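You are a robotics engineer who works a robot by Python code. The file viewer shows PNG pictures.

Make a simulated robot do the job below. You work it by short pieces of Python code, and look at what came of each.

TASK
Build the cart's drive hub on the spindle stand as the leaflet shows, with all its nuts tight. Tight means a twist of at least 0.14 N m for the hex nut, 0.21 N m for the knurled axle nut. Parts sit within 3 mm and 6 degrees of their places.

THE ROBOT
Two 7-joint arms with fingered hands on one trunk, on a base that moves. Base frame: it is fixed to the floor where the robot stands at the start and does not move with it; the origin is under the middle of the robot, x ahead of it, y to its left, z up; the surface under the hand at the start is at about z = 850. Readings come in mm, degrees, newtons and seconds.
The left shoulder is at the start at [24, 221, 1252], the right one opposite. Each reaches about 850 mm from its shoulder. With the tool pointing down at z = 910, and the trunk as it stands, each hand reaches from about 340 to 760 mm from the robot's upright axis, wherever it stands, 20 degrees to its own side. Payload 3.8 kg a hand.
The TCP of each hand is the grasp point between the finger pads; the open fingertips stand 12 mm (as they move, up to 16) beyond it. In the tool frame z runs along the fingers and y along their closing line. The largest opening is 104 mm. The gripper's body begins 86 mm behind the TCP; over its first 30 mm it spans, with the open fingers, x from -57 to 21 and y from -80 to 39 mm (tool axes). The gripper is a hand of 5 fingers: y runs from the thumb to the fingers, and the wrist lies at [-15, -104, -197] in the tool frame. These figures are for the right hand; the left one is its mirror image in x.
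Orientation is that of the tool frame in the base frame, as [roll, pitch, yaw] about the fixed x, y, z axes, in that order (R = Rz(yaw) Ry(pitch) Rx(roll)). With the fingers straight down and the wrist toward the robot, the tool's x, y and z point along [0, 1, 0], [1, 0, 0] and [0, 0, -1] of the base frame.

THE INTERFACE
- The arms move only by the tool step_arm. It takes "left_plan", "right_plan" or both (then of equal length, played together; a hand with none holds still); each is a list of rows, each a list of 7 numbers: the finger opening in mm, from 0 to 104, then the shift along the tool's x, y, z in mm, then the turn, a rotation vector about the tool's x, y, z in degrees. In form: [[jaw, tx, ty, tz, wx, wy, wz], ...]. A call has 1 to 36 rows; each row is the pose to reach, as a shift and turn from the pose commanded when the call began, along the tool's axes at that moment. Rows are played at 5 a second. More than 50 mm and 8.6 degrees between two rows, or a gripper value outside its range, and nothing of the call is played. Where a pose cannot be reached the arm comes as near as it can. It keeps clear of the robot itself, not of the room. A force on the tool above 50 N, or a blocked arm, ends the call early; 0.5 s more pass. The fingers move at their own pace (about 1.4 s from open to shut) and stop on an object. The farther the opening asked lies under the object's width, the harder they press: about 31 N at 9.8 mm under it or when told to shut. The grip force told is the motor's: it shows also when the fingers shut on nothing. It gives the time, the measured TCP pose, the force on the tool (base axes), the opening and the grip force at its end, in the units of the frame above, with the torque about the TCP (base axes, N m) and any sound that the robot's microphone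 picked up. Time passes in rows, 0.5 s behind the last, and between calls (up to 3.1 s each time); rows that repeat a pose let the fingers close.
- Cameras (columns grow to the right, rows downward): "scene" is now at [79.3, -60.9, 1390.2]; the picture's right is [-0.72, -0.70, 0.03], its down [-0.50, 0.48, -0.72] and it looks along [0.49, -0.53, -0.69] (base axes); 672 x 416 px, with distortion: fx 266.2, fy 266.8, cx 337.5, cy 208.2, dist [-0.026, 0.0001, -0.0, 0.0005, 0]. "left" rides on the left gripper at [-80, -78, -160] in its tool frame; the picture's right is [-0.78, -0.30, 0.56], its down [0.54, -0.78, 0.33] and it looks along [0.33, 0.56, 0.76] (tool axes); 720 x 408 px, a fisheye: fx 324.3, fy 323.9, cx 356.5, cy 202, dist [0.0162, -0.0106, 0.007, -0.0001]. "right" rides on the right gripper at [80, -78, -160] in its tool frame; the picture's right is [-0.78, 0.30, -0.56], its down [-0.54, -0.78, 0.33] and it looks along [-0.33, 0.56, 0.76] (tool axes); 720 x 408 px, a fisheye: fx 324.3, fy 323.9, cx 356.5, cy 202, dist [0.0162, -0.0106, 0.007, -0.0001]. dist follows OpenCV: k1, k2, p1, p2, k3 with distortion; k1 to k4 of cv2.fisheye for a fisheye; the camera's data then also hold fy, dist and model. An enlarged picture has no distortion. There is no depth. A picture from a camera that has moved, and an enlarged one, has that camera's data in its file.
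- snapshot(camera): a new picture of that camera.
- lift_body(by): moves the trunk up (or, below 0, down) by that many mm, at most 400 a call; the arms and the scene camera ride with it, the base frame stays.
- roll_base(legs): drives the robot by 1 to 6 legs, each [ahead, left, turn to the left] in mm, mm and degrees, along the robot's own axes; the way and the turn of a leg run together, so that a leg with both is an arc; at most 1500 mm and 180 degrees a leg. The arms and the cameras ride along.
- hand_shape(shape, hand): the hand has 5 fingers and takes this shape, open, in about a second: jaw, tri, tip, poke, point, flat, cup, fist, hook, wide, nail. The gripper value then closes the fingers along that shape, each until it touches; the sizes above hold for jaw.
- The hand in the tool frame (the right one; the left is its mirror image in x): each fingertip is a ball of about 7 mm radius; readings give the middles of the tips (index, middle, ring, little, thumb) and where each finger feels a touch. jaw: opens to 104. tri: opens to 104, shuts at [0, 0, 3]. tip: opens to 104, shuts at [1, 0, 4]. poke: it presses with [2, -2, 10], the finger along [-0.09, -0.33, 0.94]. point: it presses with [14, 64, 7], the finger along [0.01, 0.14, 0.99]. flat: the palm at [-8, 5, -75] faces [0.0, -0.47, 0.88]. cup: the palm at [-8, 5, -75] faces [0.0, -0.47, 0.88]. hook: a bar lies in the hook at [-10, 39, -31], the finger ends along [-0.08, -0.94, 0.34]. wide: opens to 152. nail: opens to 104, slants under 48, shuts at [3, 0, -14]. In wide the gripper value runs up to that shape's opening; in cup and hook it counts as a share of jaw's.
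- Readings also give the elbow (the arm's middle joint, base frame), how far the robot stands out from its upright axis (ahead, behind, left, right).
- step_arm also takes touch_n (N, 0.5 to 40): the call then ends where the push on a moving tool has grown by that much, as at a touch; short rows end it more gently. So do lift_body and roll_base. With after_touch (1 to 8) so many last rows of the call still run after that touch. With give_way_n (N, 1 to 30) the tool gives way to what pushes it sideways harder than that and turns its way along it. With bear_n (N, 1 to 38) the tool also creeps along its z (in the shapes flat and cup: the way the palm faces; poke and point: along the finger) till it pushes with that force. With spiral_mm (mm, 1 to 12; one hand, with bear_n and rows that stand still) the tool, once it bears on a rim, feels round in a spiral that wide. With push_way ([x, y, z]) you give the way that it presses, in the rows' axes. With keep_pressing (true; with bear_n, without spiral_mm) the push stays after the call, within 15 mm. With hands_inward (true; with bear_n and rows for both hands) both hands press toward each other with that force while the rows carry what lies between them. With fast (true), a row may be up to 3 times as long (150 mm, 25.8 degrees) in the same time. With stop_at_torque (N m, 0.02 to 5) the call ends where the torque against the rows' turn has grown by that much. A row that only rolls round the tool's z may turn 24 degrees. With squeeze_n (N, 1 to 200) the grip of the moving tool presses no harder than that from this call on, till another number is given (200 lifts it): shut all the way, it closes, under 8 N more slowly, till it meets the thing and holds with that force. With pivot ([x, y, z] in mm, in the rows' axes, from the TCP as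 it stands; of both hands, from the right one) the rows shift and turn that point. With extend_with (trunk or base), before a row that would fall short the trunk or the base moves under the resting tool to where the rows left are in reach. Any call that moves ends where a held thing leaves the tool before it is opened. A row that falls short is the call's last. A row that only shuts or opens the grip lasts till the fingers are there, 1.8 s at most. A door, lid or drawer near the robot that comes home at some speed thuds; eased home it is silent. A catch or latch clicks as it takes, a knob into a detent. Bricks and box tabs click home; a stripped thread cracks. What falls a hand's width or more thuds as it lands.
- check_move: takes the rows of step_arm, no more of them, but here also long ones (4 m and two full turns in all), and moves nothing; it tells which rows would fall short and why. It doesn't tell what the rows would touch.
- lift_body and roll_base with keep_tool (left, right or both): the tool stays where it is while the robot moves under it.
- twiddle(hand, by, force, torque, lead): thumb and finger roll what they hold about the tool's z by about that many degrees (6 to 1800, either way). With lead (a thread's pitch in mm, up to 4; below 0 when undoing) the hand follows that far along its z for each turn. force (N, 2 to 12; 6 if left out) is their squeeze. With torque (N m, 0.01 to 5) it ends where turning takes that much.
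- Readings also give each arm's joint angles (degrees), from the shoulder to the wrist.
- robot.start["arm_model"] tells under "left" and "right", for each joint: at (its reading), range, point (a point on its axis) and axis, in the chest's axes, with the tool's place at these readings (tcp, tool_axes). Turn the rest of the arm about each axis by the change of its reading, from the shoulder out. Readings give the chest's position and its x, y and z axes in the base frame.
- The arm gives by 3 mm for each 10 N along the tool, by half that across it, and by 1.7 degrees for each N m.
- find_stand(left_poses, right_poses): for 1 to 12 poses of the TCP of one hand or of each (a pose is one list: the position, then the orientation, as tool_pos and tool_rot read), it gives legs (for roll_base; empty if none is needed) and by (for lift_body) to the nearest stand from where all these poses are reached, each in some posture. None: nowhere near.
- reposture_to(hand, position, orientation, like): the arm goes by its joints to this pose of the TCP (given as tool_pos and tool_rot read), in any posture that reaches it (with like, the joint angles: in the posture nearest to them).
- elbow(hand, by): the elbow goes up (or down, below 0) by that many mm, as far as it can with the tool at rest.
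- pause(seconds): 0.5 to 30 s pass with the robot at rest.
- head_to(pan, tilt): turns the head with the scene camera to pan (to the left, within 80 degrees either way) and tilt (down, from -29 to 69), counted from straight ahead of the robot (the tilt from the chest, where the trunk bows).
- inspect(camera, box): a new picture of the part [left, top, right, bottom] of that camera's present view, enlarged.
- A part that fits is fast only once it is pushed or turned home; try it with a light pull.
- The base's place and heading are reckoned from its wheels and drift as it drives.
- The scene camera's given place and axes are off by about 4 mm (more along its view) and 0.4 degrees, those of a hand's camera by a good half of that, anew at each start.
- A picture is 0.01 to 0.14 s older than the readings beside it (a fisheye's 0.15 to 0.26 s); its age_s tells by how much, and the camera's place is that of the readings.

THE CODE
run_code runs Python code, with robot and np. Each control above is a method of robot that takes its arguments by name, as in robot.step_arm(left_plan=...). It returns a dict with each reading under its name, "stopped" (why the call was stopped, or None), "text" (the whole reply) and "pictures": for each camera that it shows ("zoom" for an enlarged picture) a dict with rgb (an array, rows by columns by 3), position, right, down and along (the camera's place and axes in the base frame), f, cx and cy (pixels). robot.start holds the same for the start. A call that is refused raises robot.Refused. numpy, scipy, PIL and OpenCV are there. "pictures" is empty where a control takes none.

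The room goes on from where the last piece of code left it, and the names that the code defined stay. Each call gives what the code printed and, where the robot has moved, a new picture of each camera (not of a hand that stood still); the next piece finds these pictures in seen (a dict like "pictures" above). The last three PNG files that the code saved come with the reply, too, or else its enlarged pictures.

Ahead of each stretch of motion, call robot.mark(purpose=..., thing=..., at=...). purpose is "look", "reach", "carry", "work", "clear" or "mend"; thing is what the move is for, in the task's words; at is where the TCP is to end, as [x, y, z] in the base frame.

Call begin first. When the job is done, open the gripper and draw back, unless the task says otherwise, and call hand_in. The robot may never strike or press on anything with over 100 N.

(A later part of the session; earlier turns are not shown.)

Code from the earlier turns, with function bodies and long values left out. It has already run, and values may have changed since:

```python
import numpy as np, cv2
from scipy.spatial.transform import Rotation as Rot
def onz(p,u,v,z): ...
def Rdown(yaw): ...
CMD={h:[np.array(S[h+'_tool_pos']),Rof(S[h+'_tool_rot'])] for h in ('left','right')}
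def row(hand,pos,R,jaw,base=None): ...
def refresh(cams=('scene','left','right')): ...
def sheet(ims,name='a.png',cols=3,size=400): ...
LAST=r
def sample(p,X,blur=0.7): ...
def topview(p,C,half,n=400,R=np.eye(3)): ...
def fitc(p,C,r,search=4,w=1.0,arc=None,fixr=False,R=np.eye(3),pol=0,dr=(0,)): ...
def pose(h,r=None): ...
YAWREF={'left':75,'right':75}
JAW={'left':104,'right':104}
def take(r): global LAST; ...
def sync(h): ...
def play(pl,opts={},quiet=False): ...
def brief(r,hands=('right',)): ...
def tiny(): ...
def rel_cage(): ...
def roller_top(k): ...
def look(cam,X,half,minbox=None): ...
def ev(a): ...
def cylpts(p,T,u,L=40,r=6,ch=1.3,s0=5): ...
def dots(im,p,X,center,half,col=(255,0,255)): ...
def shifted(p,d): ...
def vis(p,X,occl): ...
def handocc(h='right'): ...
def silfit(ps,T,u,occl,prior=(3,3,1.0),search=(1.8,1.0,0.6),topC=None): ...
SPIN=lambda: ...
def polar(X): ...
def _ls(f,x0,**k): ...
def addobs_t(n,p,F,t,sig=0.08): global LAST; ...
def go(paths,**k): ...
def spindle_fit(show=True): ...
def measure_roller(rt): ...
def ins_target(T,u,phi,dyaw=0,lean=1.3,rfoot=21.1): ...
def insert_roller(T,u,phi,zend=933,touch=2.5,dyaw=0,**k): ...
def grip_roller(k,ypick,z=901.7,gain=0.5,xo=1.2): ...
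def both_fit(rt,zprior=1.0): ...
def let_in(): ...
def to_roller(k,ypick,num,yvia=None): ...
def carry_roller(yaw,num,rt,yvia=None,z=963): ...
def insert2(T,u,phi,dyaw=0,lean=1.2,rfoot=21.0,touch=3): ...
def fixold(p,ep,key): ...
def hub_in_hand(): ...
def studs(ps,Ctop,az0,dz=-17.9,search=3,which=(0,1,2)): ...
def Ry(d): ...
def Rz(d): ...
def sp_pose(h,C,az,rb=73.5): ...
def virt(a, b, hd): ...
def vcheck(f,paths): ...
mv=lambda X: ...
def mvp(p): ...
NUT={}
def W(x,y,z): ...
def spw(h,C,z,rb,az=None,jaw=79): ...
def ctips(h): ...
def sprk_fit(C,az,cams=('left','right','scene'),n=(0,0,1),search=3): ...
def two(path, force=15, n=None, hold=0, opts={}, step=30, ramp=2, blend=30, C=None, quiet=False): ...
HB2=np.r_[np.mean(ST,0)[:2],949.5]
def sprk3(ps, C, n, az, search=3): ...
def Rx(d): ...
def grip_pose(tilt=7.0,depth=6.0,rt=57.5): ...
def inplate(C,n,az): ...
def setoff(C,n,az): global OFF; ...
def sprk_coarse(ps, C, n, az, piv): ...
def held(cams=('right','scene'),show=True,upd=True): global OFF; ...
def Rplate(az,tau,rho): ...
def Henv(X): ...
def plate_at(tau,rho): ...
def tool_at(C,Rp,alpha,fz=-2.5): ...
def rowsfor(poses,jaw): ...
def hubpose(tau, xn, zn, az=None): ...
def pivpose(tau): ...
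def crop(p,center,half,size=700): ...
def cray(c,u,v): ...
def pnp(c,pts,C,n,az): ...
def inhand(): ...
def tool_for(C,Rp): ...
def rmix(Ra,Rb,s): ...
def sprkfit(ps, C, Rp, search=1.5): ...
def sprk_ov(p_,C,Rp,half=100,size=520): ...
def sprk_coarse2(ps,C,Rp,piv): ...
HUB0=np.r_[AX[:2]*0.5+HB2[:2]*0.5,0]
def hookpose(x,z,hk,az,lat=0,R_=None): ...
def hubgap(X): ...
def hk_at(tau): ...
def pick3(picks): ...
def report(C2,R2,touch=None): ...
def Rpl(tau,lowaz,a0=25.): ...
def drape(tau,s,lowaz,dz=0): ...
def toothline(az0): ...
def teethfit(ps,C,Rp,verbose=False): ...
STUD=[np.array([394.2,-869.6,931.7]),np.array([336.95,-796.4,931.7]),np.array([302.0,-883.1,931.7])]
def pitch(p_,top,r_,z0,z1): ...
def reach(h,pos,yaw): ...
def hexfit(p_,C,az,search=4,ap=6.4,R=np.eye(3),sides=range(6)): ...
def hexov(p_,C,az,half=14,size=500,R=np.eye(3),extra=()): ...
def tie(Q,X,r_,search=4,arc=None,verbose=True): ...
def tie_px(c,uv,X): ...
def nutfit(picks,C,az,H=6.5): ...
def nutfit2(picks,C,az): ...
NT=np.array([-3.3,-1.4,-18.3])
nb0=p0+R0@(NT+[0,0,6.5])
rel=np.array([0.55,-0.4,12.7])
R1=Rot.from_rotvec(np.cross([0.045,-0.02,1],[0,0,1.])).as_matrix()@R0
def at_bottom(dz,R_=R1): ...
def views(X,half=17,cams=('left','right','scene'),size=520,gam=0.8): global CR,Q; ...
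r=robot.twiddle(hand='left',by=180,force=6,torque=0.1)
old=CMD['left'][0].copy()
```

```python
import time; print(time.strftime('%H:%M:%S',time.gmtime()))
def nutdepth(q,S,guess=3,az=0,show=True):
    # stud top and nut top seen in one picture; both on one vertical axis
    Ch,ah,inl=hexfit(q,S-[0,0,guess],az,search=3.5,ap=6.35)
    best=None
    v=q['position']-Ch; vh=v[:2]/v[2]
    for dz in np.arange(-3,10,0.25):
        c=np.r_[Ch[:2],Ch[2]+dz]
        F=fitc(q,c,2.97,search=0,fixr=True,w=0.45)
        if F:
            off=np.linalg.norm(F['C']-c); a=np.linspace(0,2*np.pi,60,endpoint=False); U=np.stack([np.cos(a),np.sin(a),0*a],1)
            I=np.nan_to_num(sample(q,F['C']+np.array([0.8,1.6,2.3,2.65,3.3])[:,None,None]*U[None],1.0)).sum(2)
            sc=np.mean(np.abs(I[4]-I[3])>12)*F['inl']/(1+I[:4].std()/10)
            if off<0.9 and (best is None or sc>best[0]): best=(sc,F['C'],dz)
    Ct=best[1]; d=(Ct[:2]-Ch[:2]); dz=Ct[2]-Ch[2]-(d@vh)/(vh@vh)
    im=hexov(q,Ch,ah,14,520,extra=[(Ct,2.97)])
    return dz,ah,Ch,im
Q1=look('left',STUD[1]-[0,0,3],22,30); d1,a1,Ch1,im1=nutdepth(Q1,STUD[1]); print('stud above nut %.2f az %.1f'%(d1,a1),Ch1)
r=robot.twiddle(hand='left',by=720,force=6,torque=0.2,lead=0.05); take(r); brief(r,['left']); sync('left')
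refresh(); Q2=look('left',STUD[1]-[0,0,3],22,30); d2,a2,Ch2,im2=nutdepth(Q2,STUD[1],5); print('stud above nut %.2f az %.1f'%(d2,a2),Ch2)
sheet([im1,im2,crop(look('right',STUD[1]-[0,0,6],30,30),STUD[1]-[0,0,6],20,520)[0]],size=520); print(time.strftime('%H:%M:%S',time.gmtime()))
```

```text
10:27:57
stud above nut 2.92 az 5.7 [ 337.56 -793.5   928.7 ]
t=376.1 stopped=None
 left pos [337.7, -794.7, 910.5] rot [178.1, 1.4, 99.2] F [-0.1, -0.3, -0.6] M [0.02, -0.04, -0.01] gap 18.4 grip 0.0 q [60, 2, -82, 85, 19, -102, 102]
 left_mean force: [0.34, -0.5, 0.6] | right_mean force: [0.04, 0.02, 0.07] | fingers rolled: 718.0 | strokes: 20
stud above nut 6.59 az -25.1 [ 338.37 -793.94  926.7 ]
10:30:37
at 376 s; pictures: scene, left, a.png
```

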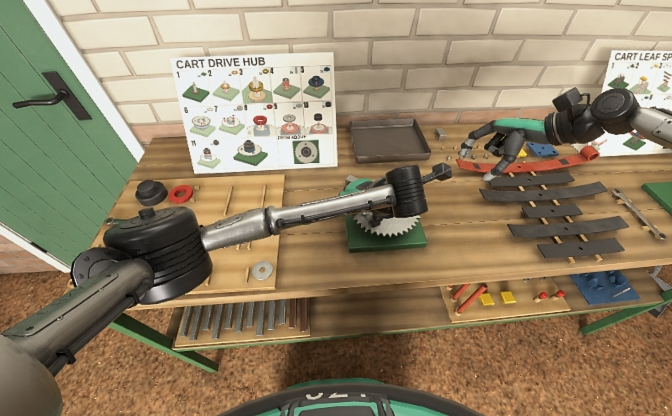

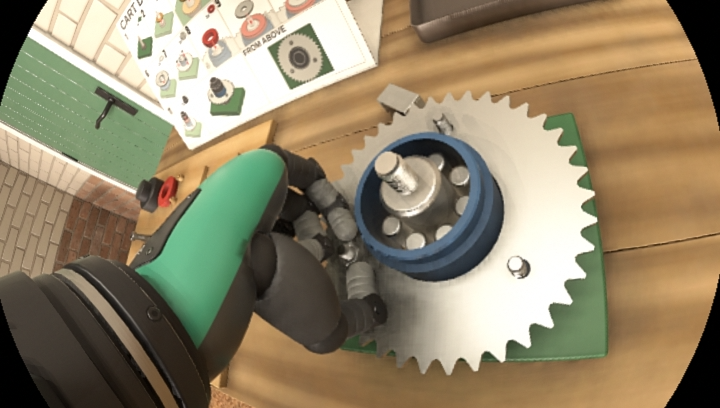

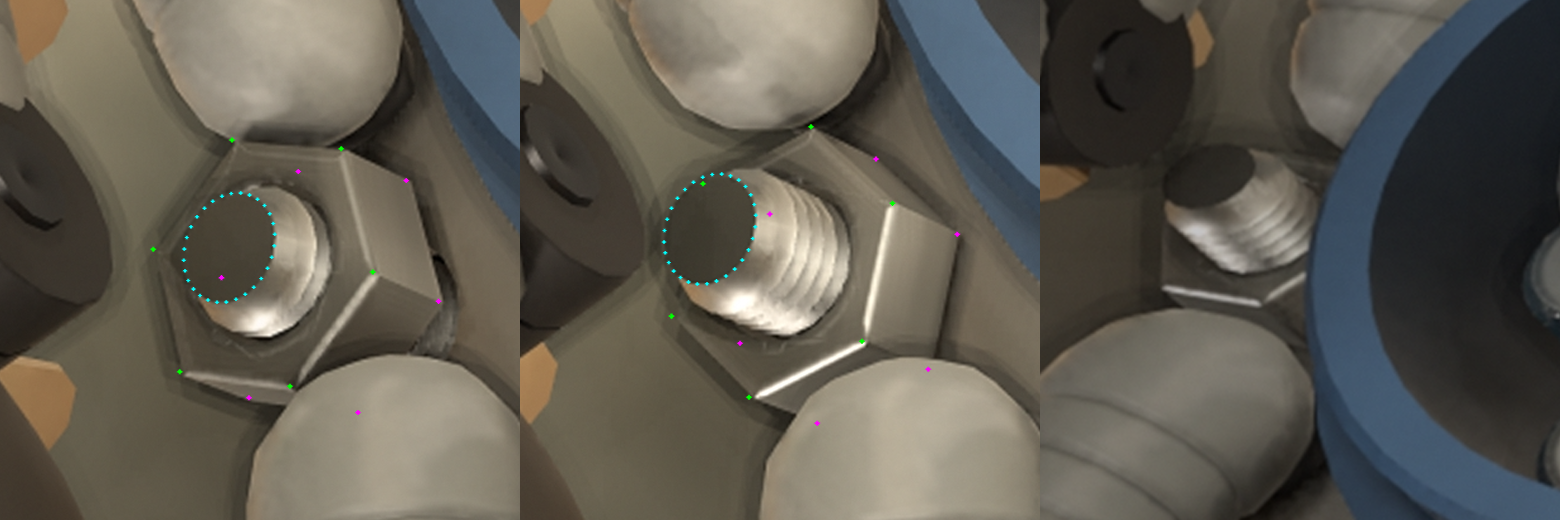

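```python
r=robot.twiddle(hand='left',by=720,force=6,torque=0.22,lead=0.05); take(r); brief(r,['left']); print(r['stopped']); sync('left')
refresh(); Q2=look('left',STUD[1]-[0,0,3],22,30); d2,a2,Ch2,im2=nutdepth(Q2,STUD[1],7.5); print('stud above nut %.2f az %.1f'%(d2,a2),Ch2)
sheet([im2,crop(look('right',STUD[1]-[0,0,6],30,30),STUD[1]-[0,0,6],20,520)[0]],size=520,cols=2)
```

```text
t=418.9 stopped=the twist at the wrist rose to the torque asked for
 left pos [338.1, -793.4, 914.0] rot [179.9, 2.4, 119.7] F [0.3, 1.6, 0.7] M [0.02, 0.0, 0.05] gap 23.0 grip 0.0 q [55, -6, -73, 75, 12, -112, 112]
 left_mean force: [-0.49, 0.88, 1.17] | left_touch: [[-6.7, 17.5, -9.8], -, -, -, -] | right_mean force: [-0.01, 0.25, -0.04] | fingers rolled: 283.0 | strokes: 8 | stopped: the twist at the wrist rose to the torque asked for
the twist at the wrist rose to the torque asked for
stud above nut 1.61 az -21.4 [ 337.11 -798.65  924.2 ]
at 419 s; pictures: scene, left, a.png
```

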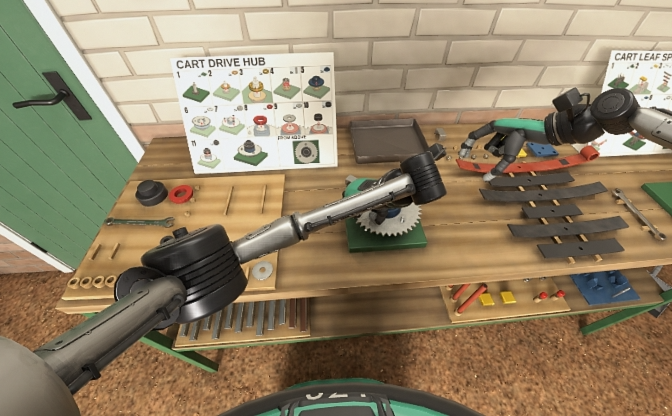

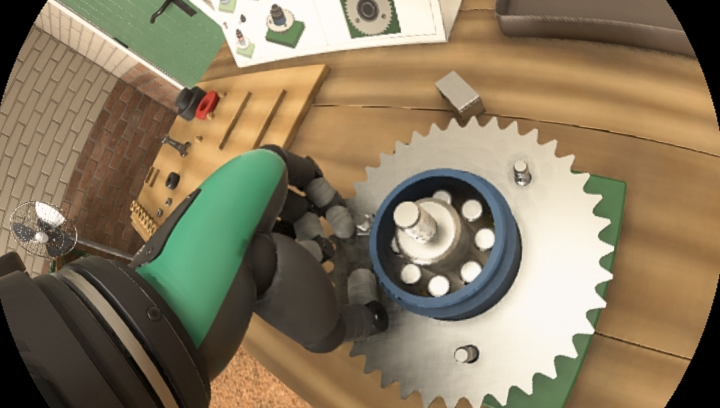

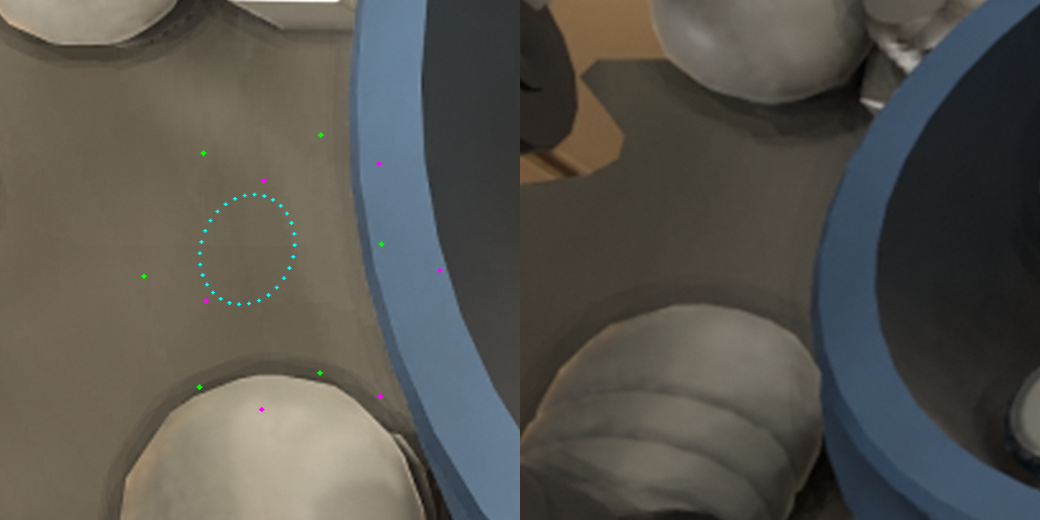

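```python
print(LAST['text'])
Qh={c:look(c,HUB0+[0,0,930],80) for c in ('left','right','scene')}
for c in Qh:
    F=fitc(Qh[c],np.r_[HB2[:2],949.6],27.8,search=4,fixr=True); print(c,'hub',F['C'],round(F['inl'],2))
S1=HUB0+54*ev(78)+[0,0,928]
ims=[topview(Qh['right'],HUB0+[0,0,931.7],80,520)]+[crop(look(c,S1,35,30),S1,28,520)[0] for c in ('left','right')]
sheet(ims,size=520)
```

```text
time_s: 418.9
left_tool_pos: [338.1, -793.4, 914.0]
left_tool_rot: [179.9, 2.4, 119.7]
left_force: [0.3, 1.6, 0.7]
left_mean force: [-0.49, 0.88, 1.17]
left_moment: [0.02, 0.0, 0.05]
left_finger_gap: 23.0
left_grasp_force: 0.0
left_shape: nail
left_fingertips: [[-2.7, 18.3, -13.8], [9.6, -4.0, -46.8], [25.4, -7.3, -56.4], [37.1, -7.5, -62.1], [-1.7, -18.8, -14.5]]
left_touch: [[-6.7, 17.5, -9.8], -, -, -, -]
left_joint angles: [54.6, -6.2, -72.6, 74.7, 12.1, -111.8, 111.6]
left_elbow: [214.0, -498.3, 1088.2]
right_tool_pos: [314.5, -1038.9, 1008.9]
right_tool_rot: [179.9, -27.8, 85.2]
right_force: [-0.3, 0.2, 1.0]
right_mean force: [-0.01, 0.25, -0.04]
right_moment: [0.02, -0.05, -0.01]
right_finger_gap: 64.4
right_grasp_force: 0.0
right_shape: tri
right_fingertips: [[9.3, 40.2, 4.9], [-9.0, 39.8, 3.8], [-25.1, -7.5, -54.9], [-36.4, -7.6, -62.0], [0.0, -41.4, 3.0]]
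right_joint angles: [73.3, 76.1, -80.3, 89.7, 116.9, -45.0, -5.6]
right_elbow: [-119.7, -1079.4, 1227.6]
trunk travel left (down, up): [-331.0, 126.0]
robot x, y, heading: [-77.5, -569.6, -17.8]
stands out: [592.0, 337.0, 332.0, 556.0]
chest position: [-93.9, -566.1, 1259.5]
chest axes: [[0.9492, -0.3117, -0.0433], [0.312, 0.9501, 0.0], [0.0411, -0.0135, 0.9991]]
head pan, tilt: [-3.0, 48.0]
fingers rolled: 283.0
strokes: 8
stopped: the twist at the wrist rose to the torque asked for
left hub [ 343.91 -849.59  949.6 ] 0.97
right hub [ 344.21 -847.43  949.6 ] 0.65
scene hub [ 344.79 -848.05  949.6 ] 0.39
at 419 s; pictures: a.png
```

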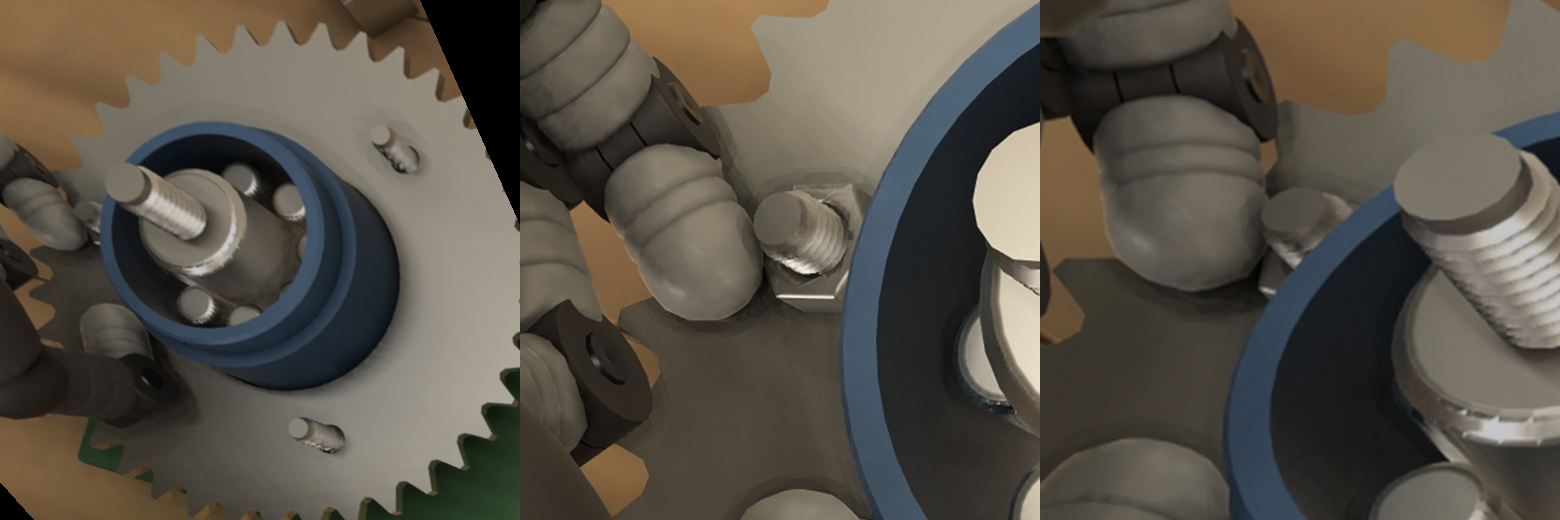

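```python
Ql=look('left',S1,35,30); Q={'left':Ql}; CR={'left':crop(Ql,S1,28,520)}
St=onz(Ql,(777-520-CR['left'][1][0,2])/CR['left'][1][0,0],(217-CR['left'][1][1,2])/CR['left'][1][1,1],931.7); print('stud',St)
F=fitc(Ql,St,2.97,search=0.8,fixr=True,w=0.45); St=F['C']; d=St-np.array([343.9,-849.6,0]); print(St,F['inl'],'r %.1f az %.1f'%(np.hypot(*d[:2]),np.degrees(np.arctan2(d[1],d[0]))))
M=CR['left'][1]
for uv in ((776,297),(835,297),(852,184)):
    X=onz(Ql,(uv[0]-520-M[0,2])/M[0,0],(uv[1]-M[1,2])/M[1,1],923.6); d=X-St; print('corner r %.2f az %.1f'%(np.hypot(*d[:2]),np.degrees(np.arctan2(d[1],d[0]))))
ST2=studs(Qh['left'],np.array([343.9,-849.6,949.6]),-46,which=(0,2),search=4)
sheet([hexov(Ql,St-[0,0,8.1],-7,16,700,extra=[(St,2.97)])],cols=1,size=700)
```

```text
stud [ 358.33 -797.63  931.7 ]
[ 358.23 -797.59  931.7 ] 0.9333333333333333 r 54.0 az 74.6
corner r 7.51 az 147.6
corner r 7.32 az -151.2
corner r 7.46 az -30.2
stud 0 [ 381.85 -888.07  931.7 ] r 55.33 az -45.84 inl 0.95
stud 2 [ 291.72 -863.31  931.7 ] r 53.69 az -403.85 inl 0.99
at 419 s; pictures: a.png
```

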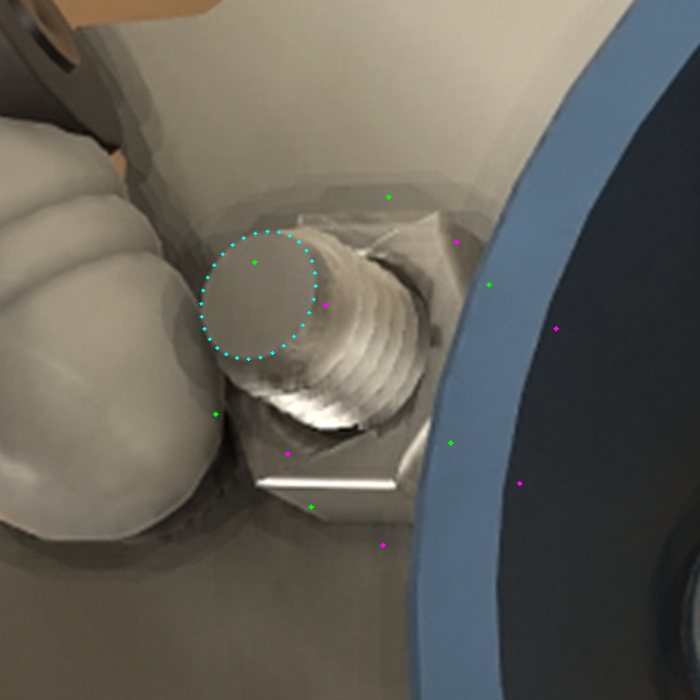

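```python
PIN=np.array([-2.8,-0.6,-14.5])
p0,R0=CMD['left']; JAW['left']=23; YAWREF['left']=119.7
Rt=Rdown(91); pT=np.r_[St[:2],925.6]-Rt@PIN
print(p0,pT)
robot.mark(purpose='mend',thing='first hex nut, gripped anew to prove its torque',at=[float(v) for v in pT])
r=go({'left':[(p0+[0,0,17]+2*ev(115),R0,23),(pT+[0,0,17],Rt,21),(pT+[0,0,5],Rt,21)]},step=9,astep=7,ramp=1,blend=4,hold=3)
refresh(); Ql=look('left',St-[0,0,4],30,30); F=fitc(Ql,St,2.97,search=2.5,fixr=True,w=0.45); print(F['C'],F['inl'],'in tool',CMD['left'][1].T@(F['C']-CMD['left'][0]))
sheet([hexov(Ql,F['C']-[0,0,8.1],-31,24,700,extra=[(F['C'],2.97)])],cols=1,size=700)
```

```text
[ 338.56 -793.25  913.68] [ 358.78 -794.78  911.1 ]
t=421.2 stopped=None
 left pos [358.1, -794.4, 916.5] rot [179.8, 0.0, 91.0] F [0.2, -0.5, 0.3] M [-0.03, 0.04, 0.0] gap 22.0 grip 0.1 q [63, 5, -82, 85, 23, -95, 94]
 left_mean force: [0.48, 0.06, 0.06] | right_mean force: [-0.22, 0.32, 0.37]
  meas-cmd [-0.68  0.38  0.4 ] cmd [ 358.78 -794.78  916.1 ] rows 11
  meas-target [-0.68  0.38  0.4 ]
[ 356.01 -798.56  931.7 ] 0.5583333333333333 in tool [ -3.74  -2.84 -15.6 ]
at 421 s; pictures: scene, left, a.png
```

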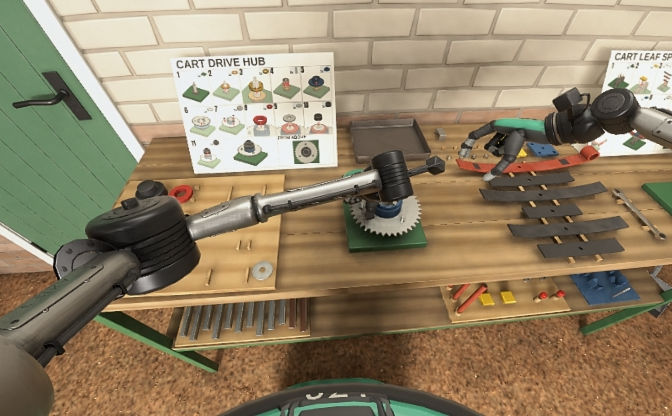

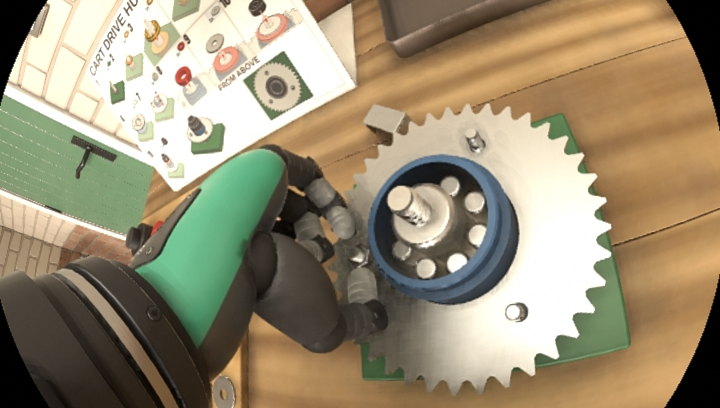

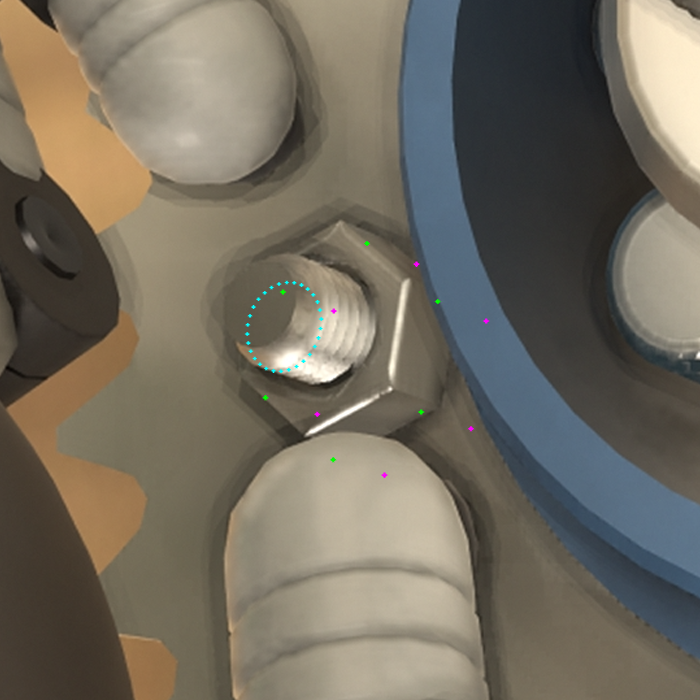

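```python
Ch,ah,inl=hexfit(Ql,np.r_[St[:2],923.6],-31,search=3.5,ap=6.35); p0,R0=CMD['left']; t=R0.T@(Ch-p0); print(Ch,ah,inl,'in tool',t)
pT=np.r_[Ch[:2],924.0]-R0@PIN
r=go({'left':[(pT+[0,0,3.5],R0,20),(pT-[0,0,1],R0,20)]},step=1.2,ramp=1,blend=1,hold=2,opts=dict(touch_n=1.5))
refresh(); Ql=look('left',St-[0,0,4],30,30); Ch,ah,inl=hexfit(Ql,Ch,ah,search=2,ap=6.35); p0,R0=CMD['left']; t=R0.T@(Ch-p0); print(Ch,ah,inl,'in tool',t)
print(np.array(LAST['left_fingertips'])[[0,4]])
sheet([hexov(Ql,Ch,ah,24,700)],cols=1,size=700)
```

```text
[ 358.32 -797.12  923.6 ] -31.98741231611869 0.5925925925925926 in tool [-2.34 -0.51 -7.5 ]
t=423.2 stopped=stopped in row 7 (left hand): the force on the tool changed by as much as was asked; the commanded pose now lies on the row's line, as far along as the tool got
 left pos [359.1, -795.0, 911.5] rot [179.8, 0.0, 91.0] F [0.1, 0.1, -0.1] M [0.02, -0.03, -0.04] gap 19.9 grip 0.2 q [62, 5, -82, 84, 22, -95, 94]
 left_touch: [[-7.5, 12.9, -7.4], -, -, -, -]
  meas-cmd [ 0.25 -0.61  0.36] cmd [ 358.85 -794.39  911.14] rows 10
  meas-target [ 0.23 -0.69  3.  ]
[ 357.62 -796.17  923.6 ] -31.746226315825556 0.5925925925925926 in tool [ -1.75  -1.26 -12.46]
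[[ -2.9  16.7 -14.2]
 [ -2.  -18.  -14.8]]
at 423 s; pictures: scene, left, a.png
```

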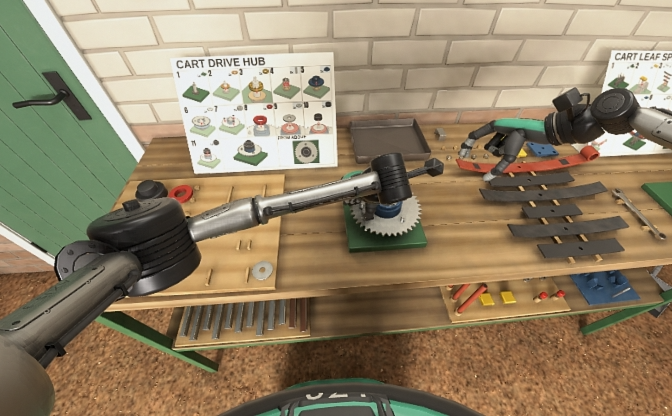

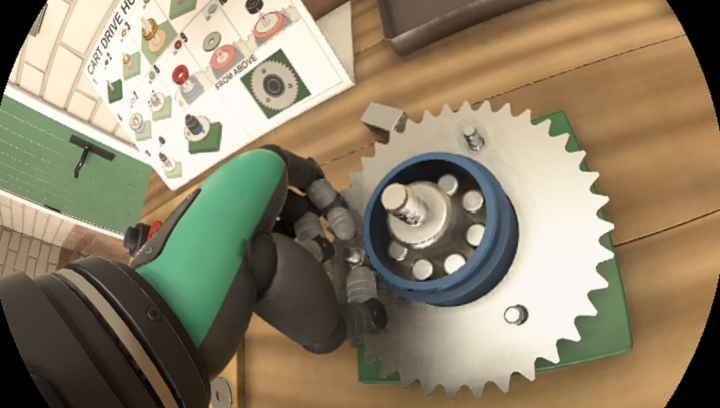

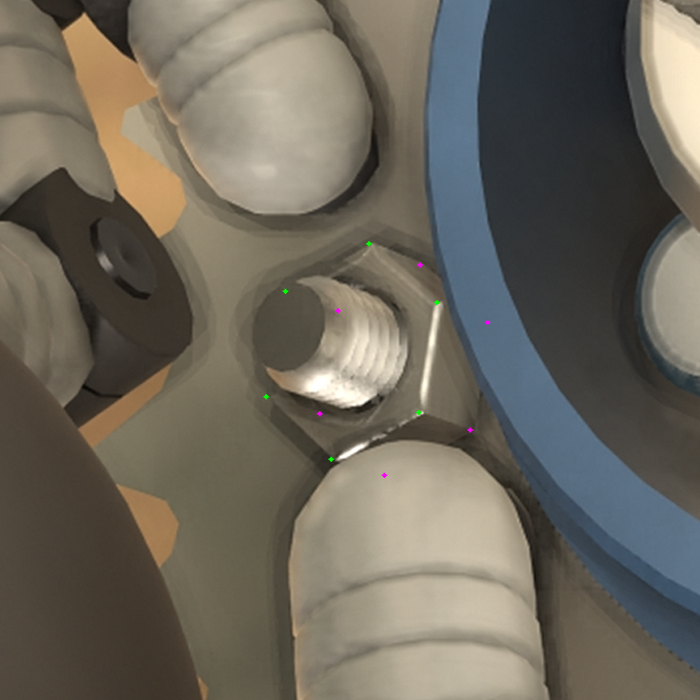

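```python
p0,R0=CMD['left']; p1=p0+R0@[0,-0.8,0]
robot.mark(purpose='work',thing='first hex nut, tightened',at=[float(v) for v in p1])
r=go({'left':[(p1,R0,0)]},n=1,tail=(0,0),opts=dict(squeeze_n=200))
print(np.array(LAST['left_fingertips'])[[0,4]])
refresh(); Ql=look('left',St-[0,0,4],30,30); im1=hexov(Ql,Ch,ah,24,600)
sheet([im1],cols=1,size=600)
```

```text
t=424.9 stopped=None
 left pos [358.4, -795.6, 912.3] rot [179.8, 0.0, 91.0] F [1.1, -0.6, 2.7] M [0.03, 0.03, 0.0] gap 5.1 grip 30.8 q [62, 5, -82, 84, 23, -95, 94]
 left_mean force: [0.48, -0.86, 3.03] | left_touch: [[0.3, 5.1, -8.2], -, -, -, [2.0, -7.3, -8.3]] | right_mean force: [-0.27, -0.3, 0.08]
  meas-cmd [ 0.35 -1.19  1.16] cmd [ 358.05 -794.41  911.14] rows 3
  meas-target [ 0.35 -1.19  1.16]
[[ -4.4   8.3 -13. ]
 [ -2.  -12.1 -15.8]]
at 425 s; pictures: scene, left, a.png
```

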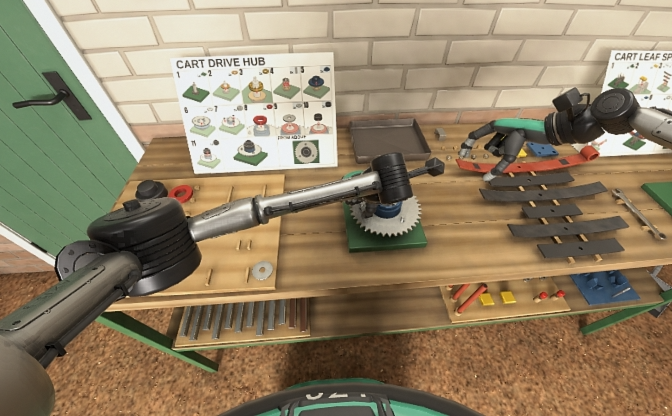

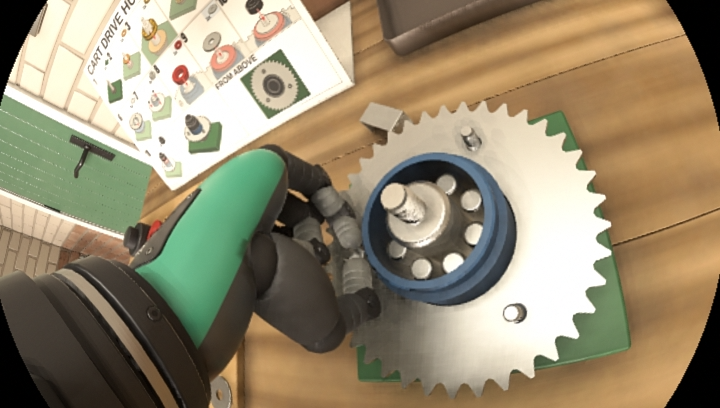

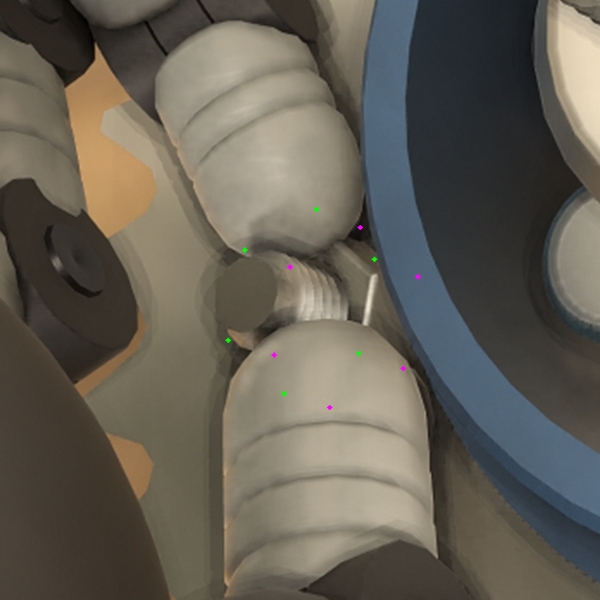

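```python
def turnrows(h,deg,step,piv,jaw=0,dz=0,hold=2):
    n=int(np.ceil(abs(deg)/step)); rows=[]; piv=np.array(piv,float)
    for i in range(1,n+1):
        a=deg*i/n; t=piv-Rz(a)@piv+[0,0,dz*i/n]; rows.append([float(jaw)]+t.tolist()+[0,0,float(a)])
    return rows+[rows[-1]]*hold
def mz(h,X=None,n=3):
    out=[]
    for i in range(n):
        r=robot.pause(seconds=0.5); take(r); F=np.array(r[h+'_mean force']); M=np.array(r[h+'_moment']); d=(pose(h)[0]-X)/1000 if X is not None else np.zeros(3)
        out.append((M+np.cross(d,F))[2])
    return np.round(out,3).tolist()
r=play({'left_plan':turnrows('left',32,2.0,[-2.8,-1.2,0],hold=0)},opts=dict(stop_at_torque=0.2))
print(np.array(LAST['left_fingertips'])[[0,4]])
print('twist',mz('left',Ch,2))
refresh(); Ql=look('left',St-[0,0,4],30,30)
sheet([hexov(Ql,Ch,ah,24,600),topview(look('right',HUB0+[0,0,930],80),HUB0+[0,0,931.7],80,600)],cols=2,size=600)
```

```text
t=429.4 stopped=None
 left pos [360.5, -794.3, 912.5] rot [179.8, -0.1, 59.1] F [1.0, 0.1, 2.1] M [0.04, 0.03, 0.17] gap 4.8 grip 31.0 q [65, 16, -84, 93, 29, -74, 68]
 left_touch: [[-5.1, 5.2, -6.6], -, -, -, [-1.6, -8.1, -6.6]]
  meas-cmd [1.13 1.15 1.36] cmd [ 359.37 -795.45  911.14] rows 16
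[[ -3.   10.4 -12.3]
 [ -4.6 -12.  -15. ]]
twist [0.15, 0.101]
at 430 s; pictures: scene, left, a.png
```

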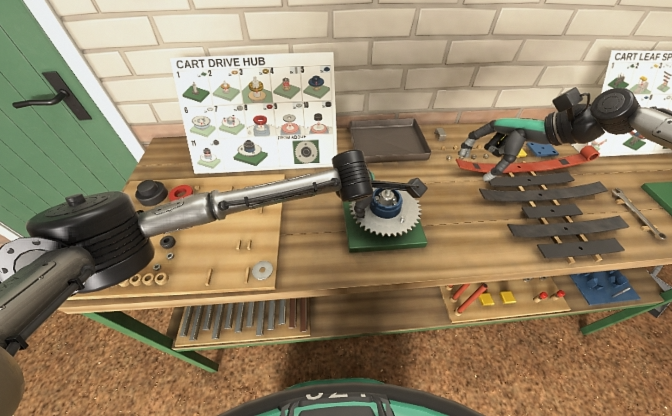

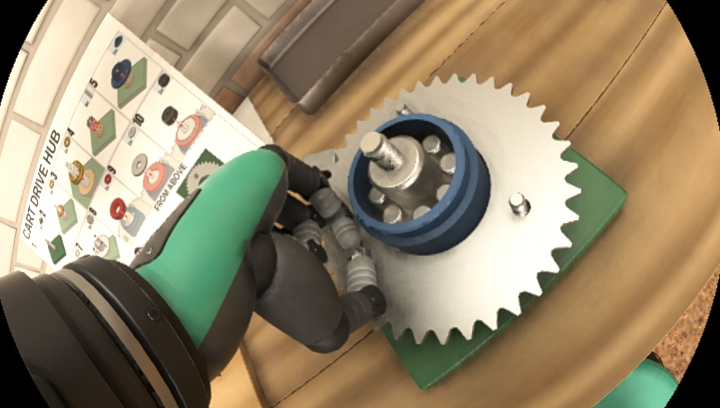

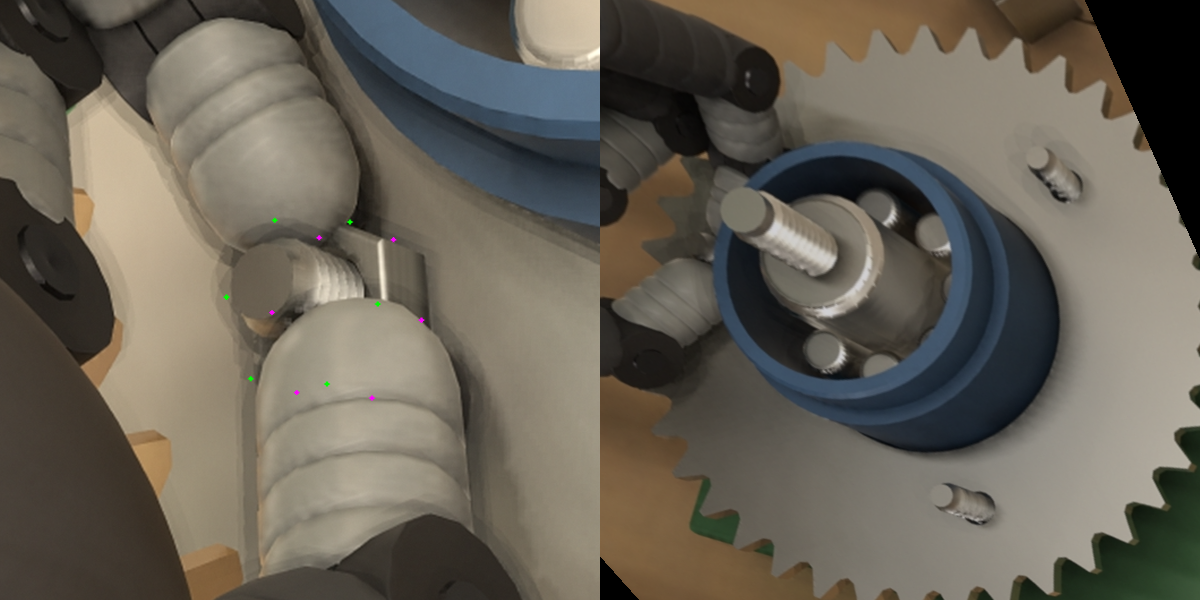

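```python
def nutaz(az_guess,X,show=True):
    refresh(['left']); q=look('left',X+[0,0,4],30,30); return q
r=play({'left_plan':turnrows('left',16,2.0,[-3.2,-1.0,0],hold=0)},opts=dict(stop_at_torque=0.13))
print(np.array(LAST['left_fingertips'])[[0,4]])
print('twist',mz('left',Ch,3))
Q0l=Ql; refresh(); Ql=look('left',St-[0,0,4],30,30)
sheet([topview(Q0l,Ch,16,500),topview(Ql,Ch,16,500),crop(Ql,Ch,30,500)[0]],cols=3,size=500)
```

```text
t=433.0 stopped=None
 left pos [361.1, -795.5, 913.5] rot [180.0, 0.1, 43.3] F [1.4, 0.7, 2.5] M [-0.01, 0.0, 0.25] gap 4.1 grip 30.7 q [66, 19, -84, 93, 37, -63, 52]
 left_touch: [[-3.5, 5.5, -7.1], -, -, -, [-2.4, -8.4, -6.4]]
  meas-cmd [1.21 0.72 2.36] cmd [ 359.89 -796.22  911.14] rows 8
[[ -3.   10.4 -12.3]
 [ -6.  -11.3 -14.7]]
twist [0.229, 0.269, 0.209]
at 435 s; pictures: scene, left, a.png
```

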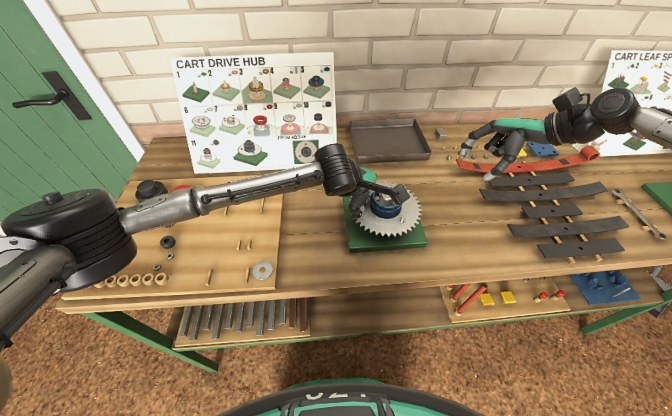

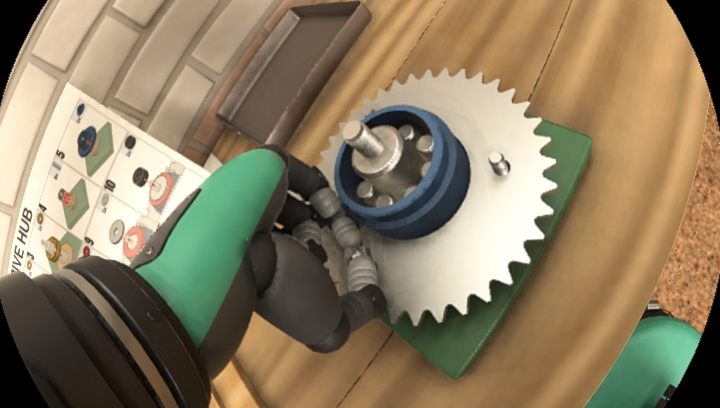

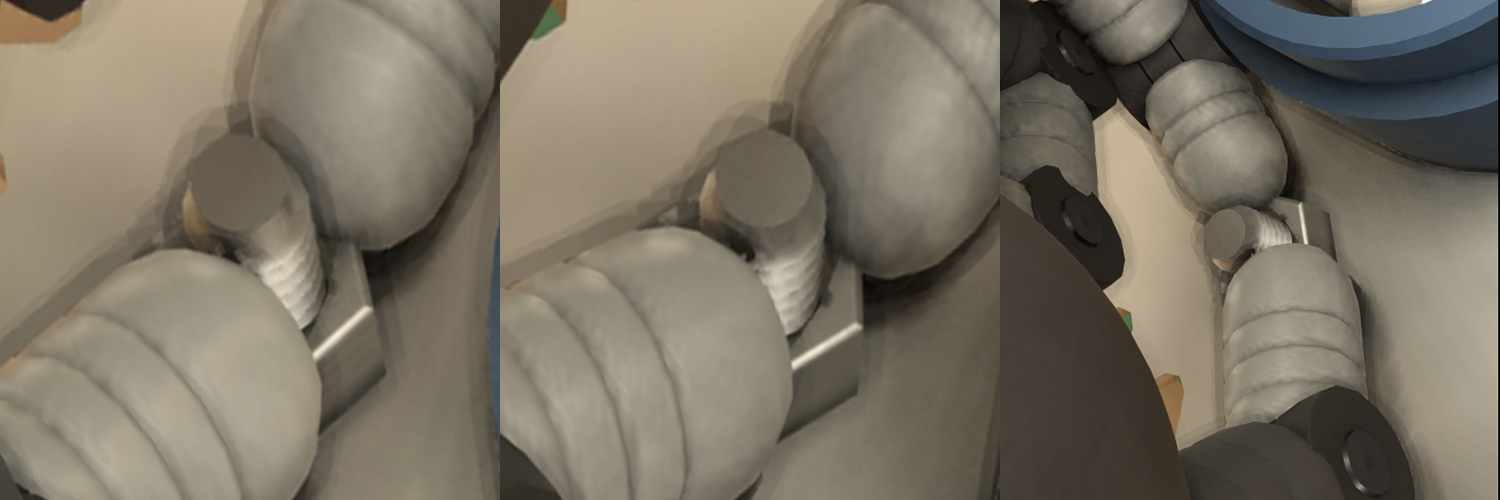

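```python
HC=np.array([343.9,-849.4,0])
def swing(h,deg,piv,unw=0,n=None,jaw=0):
    p0,R0=CMD[h]; nut=p0+R0@np.array(piv,float); n=n or max(3,int(abs(deg)/6)+1); out=[]
    for i in range(1,n+1):
        s=0.5-0.5*np.cos(np.pi*i/n); Qz=Rz(deg*s); R_=Rz(unw*min(1,2*i/n))@Qz@R0; x=HC+Qz@(nut-HC); out.append(row(h,x-R_@np.array(piv,float),R_,jaw,CMD[h]))
    return out
rows=swing('left',28,[-3.2,-1.0,0],unw=11,n=9)
robot.mark(purpose='work',thing='hub, turned back to the leaflet position',at=[333.,-794.,911.])
r=play({'left_plan':rows+[rows[-1]]},opts=dict(squeeze_n=12)); YAWREF['left']=Rot.from_matrix(CMD['left'][1]).as_euler('xyz',degrees=True)[2]
NC=np.array(NUT['nutC'][:3]); RC=Rdown(-12); preC=NC+[0,0,24]-RC@PIN
p0,R0=CMD['left']
robot.mark(purpose='clear',thing='first hex nut',at=[float(v) for v in p0+[0,0,30]])
paths={'left':[(p0,R0,21),(p0+[0,0,24],R0,22)]}
r=play({'left_plan':[[21,0,0,0,0,0,0],[21,0,0,-1,0,0,0],[22,0,0,-12,0,0,0],[23,0,0,-26,0,0,0]]},quiet=True)
paths={'left':[(p0+[0,25,60],Rdown(75),24),(preC+[0,-40,70],Rdown(0),24),(preC+[0,0,25],RC,24),(preC,RC,24)]}
robot.mark(purpose='reach',thing='second hex nut',at=[float(v) for v in preC-[0,0,22]])
r=go(paths,blend=30,hold=3)
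refresh(); q=look('left',NC+[0,0,8],40,30)
Cn,an,inl=hexfit(q,NC,-3); print(Cn,an,inl)
qs=look('scene',HUB0+[0,0,930],75); Fh=fitc(qs,np.r_[HB2[:2],949.6],27.8,search=3,fixr=True); print('hub',Fh['C']); S_=studs(qs,Fh['C'],-17,search=3)
sheet([hexov(q,Cn,an,40,600),crop(qs,HUB0+[0,0,930],75,600)[0]],cols=2,size=600)
```

```text
t=436.9 stopped=None
 left pos [333.2, -794.0, 912.7] rot [179.7, 0.2, 82.1] F [3.2, 0.5, 3.0] M [0.0, 0.02, -0.02] gap 5.4 grip 12.4 q [61, 8, -83, 91, 22, -93, 89]
 left_touch: [[-0.8, 6.2, -7.7], -, -, -, [-2.8, -7.3, -9.6]]
  meas-cmd [0.7  0.61 1.56] cmd [ 332.5  -794.61  911.14] rows 10
t=443.5 stopped=None
 left pos [402.2, -334.6, 877.3] rot [179.8, 0.0, -12.0] F [0.1, -0.1, 0.4] M [0.01, 0.01, -0.02] gap 24.2 grip 0.1 q [51, 80, -73, 90, 124, -61, -93]
 left_mean force: [0.05, -0.27, -0.08] | right_mean force: [-0.43, -0.02, 0.23]
  meas-cmd [-3.76  0.87 -0.31] cmd [ 405.96 -335.47  877.61] rows 18
  meas-target [-3.76  0.87 -0.31]
[ 406.98 -336.43  868.11] -5.095653198631327 0.7592592592592593
hub [ 342.21 -847.89  949.6 ]
stud 0 [ 392.56 -867.03  931.7 ] r 52.68 az -20.74 inl 0.78
stud 1 [ 327.09 -792.54  931.7 ] r 58.14 az -13.81 inl 0.79
stud 2 [ 300.3  -881.98  931.7 ] r 54.57 az -381.99 inl 0.66
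at 444 s; pictures: scene, left, a.png
```

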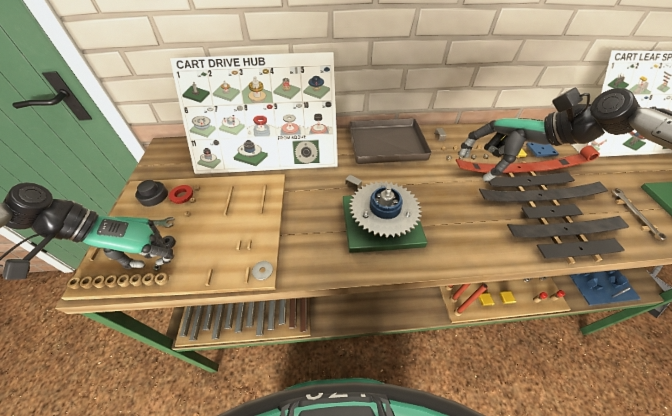

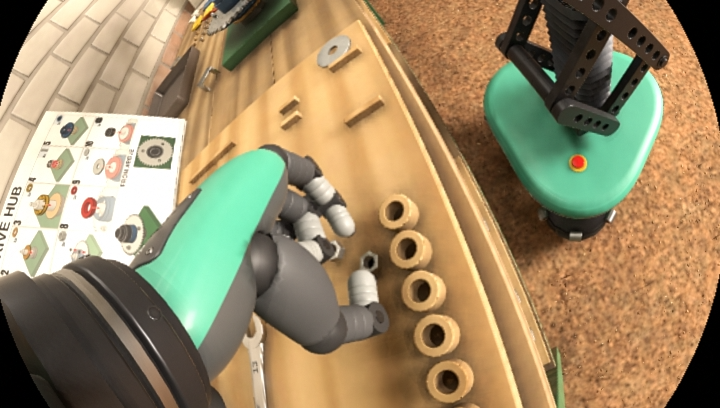

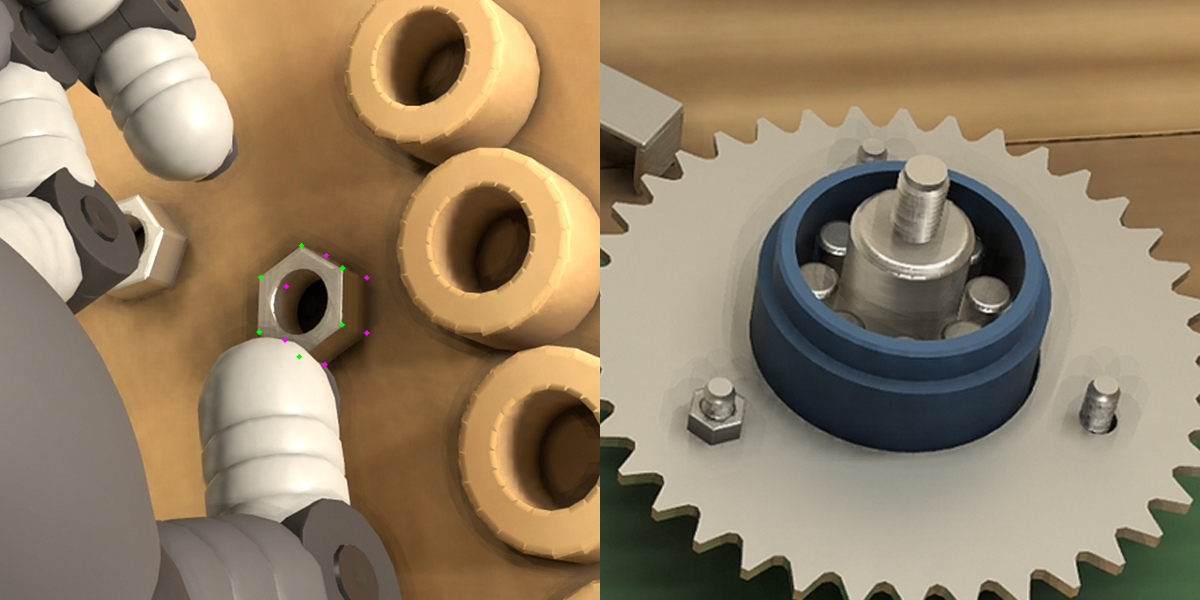

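```python
RC=Rdown(-8); gC=np.r_[Cn[:2],861.6+7.3]-RC@PIN
r=go({'left':[(gC+[0,0,6],RC,23)]},step=9,ramp=1,hold=3,quiet=True)
refresh(['left']); q=look('left',Cn+[0,0,3],30,30); C1,a1,inl=hexfit(q,Cn,an,search=3); print(C1,a1,inl,'in tool',RC.T@(C1-CMD['left'][0]))
gC=np.r_[C1[:2],861.6+7.3]-RC@PIN
r=go({'left':[(gC+[0,0,3],RC,23),(gC-[0,0,3.5],RC,23)]},step=1.6,ramp=1,blend=1,hold=2,opts=dict(touch_n=2.5))
refresh(['left']); q=look('left',Cn+[0,0,3],30,30); C1,a1,inl=hexfit(q,C1,a1,search=2); print(C1,a1,inl,'in tool',RC.T@(C1-CMD['left'][0]))
sheet([hexov(q,C1,a1,28,600)],cols=1,size=600)
```

```text
[ 405.13 -334.42  868.11] -3.283372859462937 0.8703703703703703 in tool [-4.91 -2.33 -7.71]
t=446.9 stopped=stopped in row 8 (left hand): the force on the tool changed by as much as was asked; the commanded pose now lies on the row's line, as far along as the tool got
 left pos [408.1, -336.1, 855.1] rot [179.9, 0.2, -8.1] F [0.3, -0.5, 2.4] M [-0.05, 0.01, -0.01] gap 23.5 grip 0.1 q [51, 78, -76, 86, 125, -57, -93]
 left_touch: [[-6.3, 13.7, -8.4], -, -, -, -]
  meas-cmd [ 0.3  -0.76  1.09] cmd [ 407.8  -335.34  854.01] rows 10
  meas-target [ 0.28 -0.69  4.2 ]
[ 403.05 -333.84  868.11] -6.4684654316138115 0.9629629629629629 in tool [ -4.91  -0.82 -14.1 ]
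at 447 s; pictures: scene, left, a.png
```

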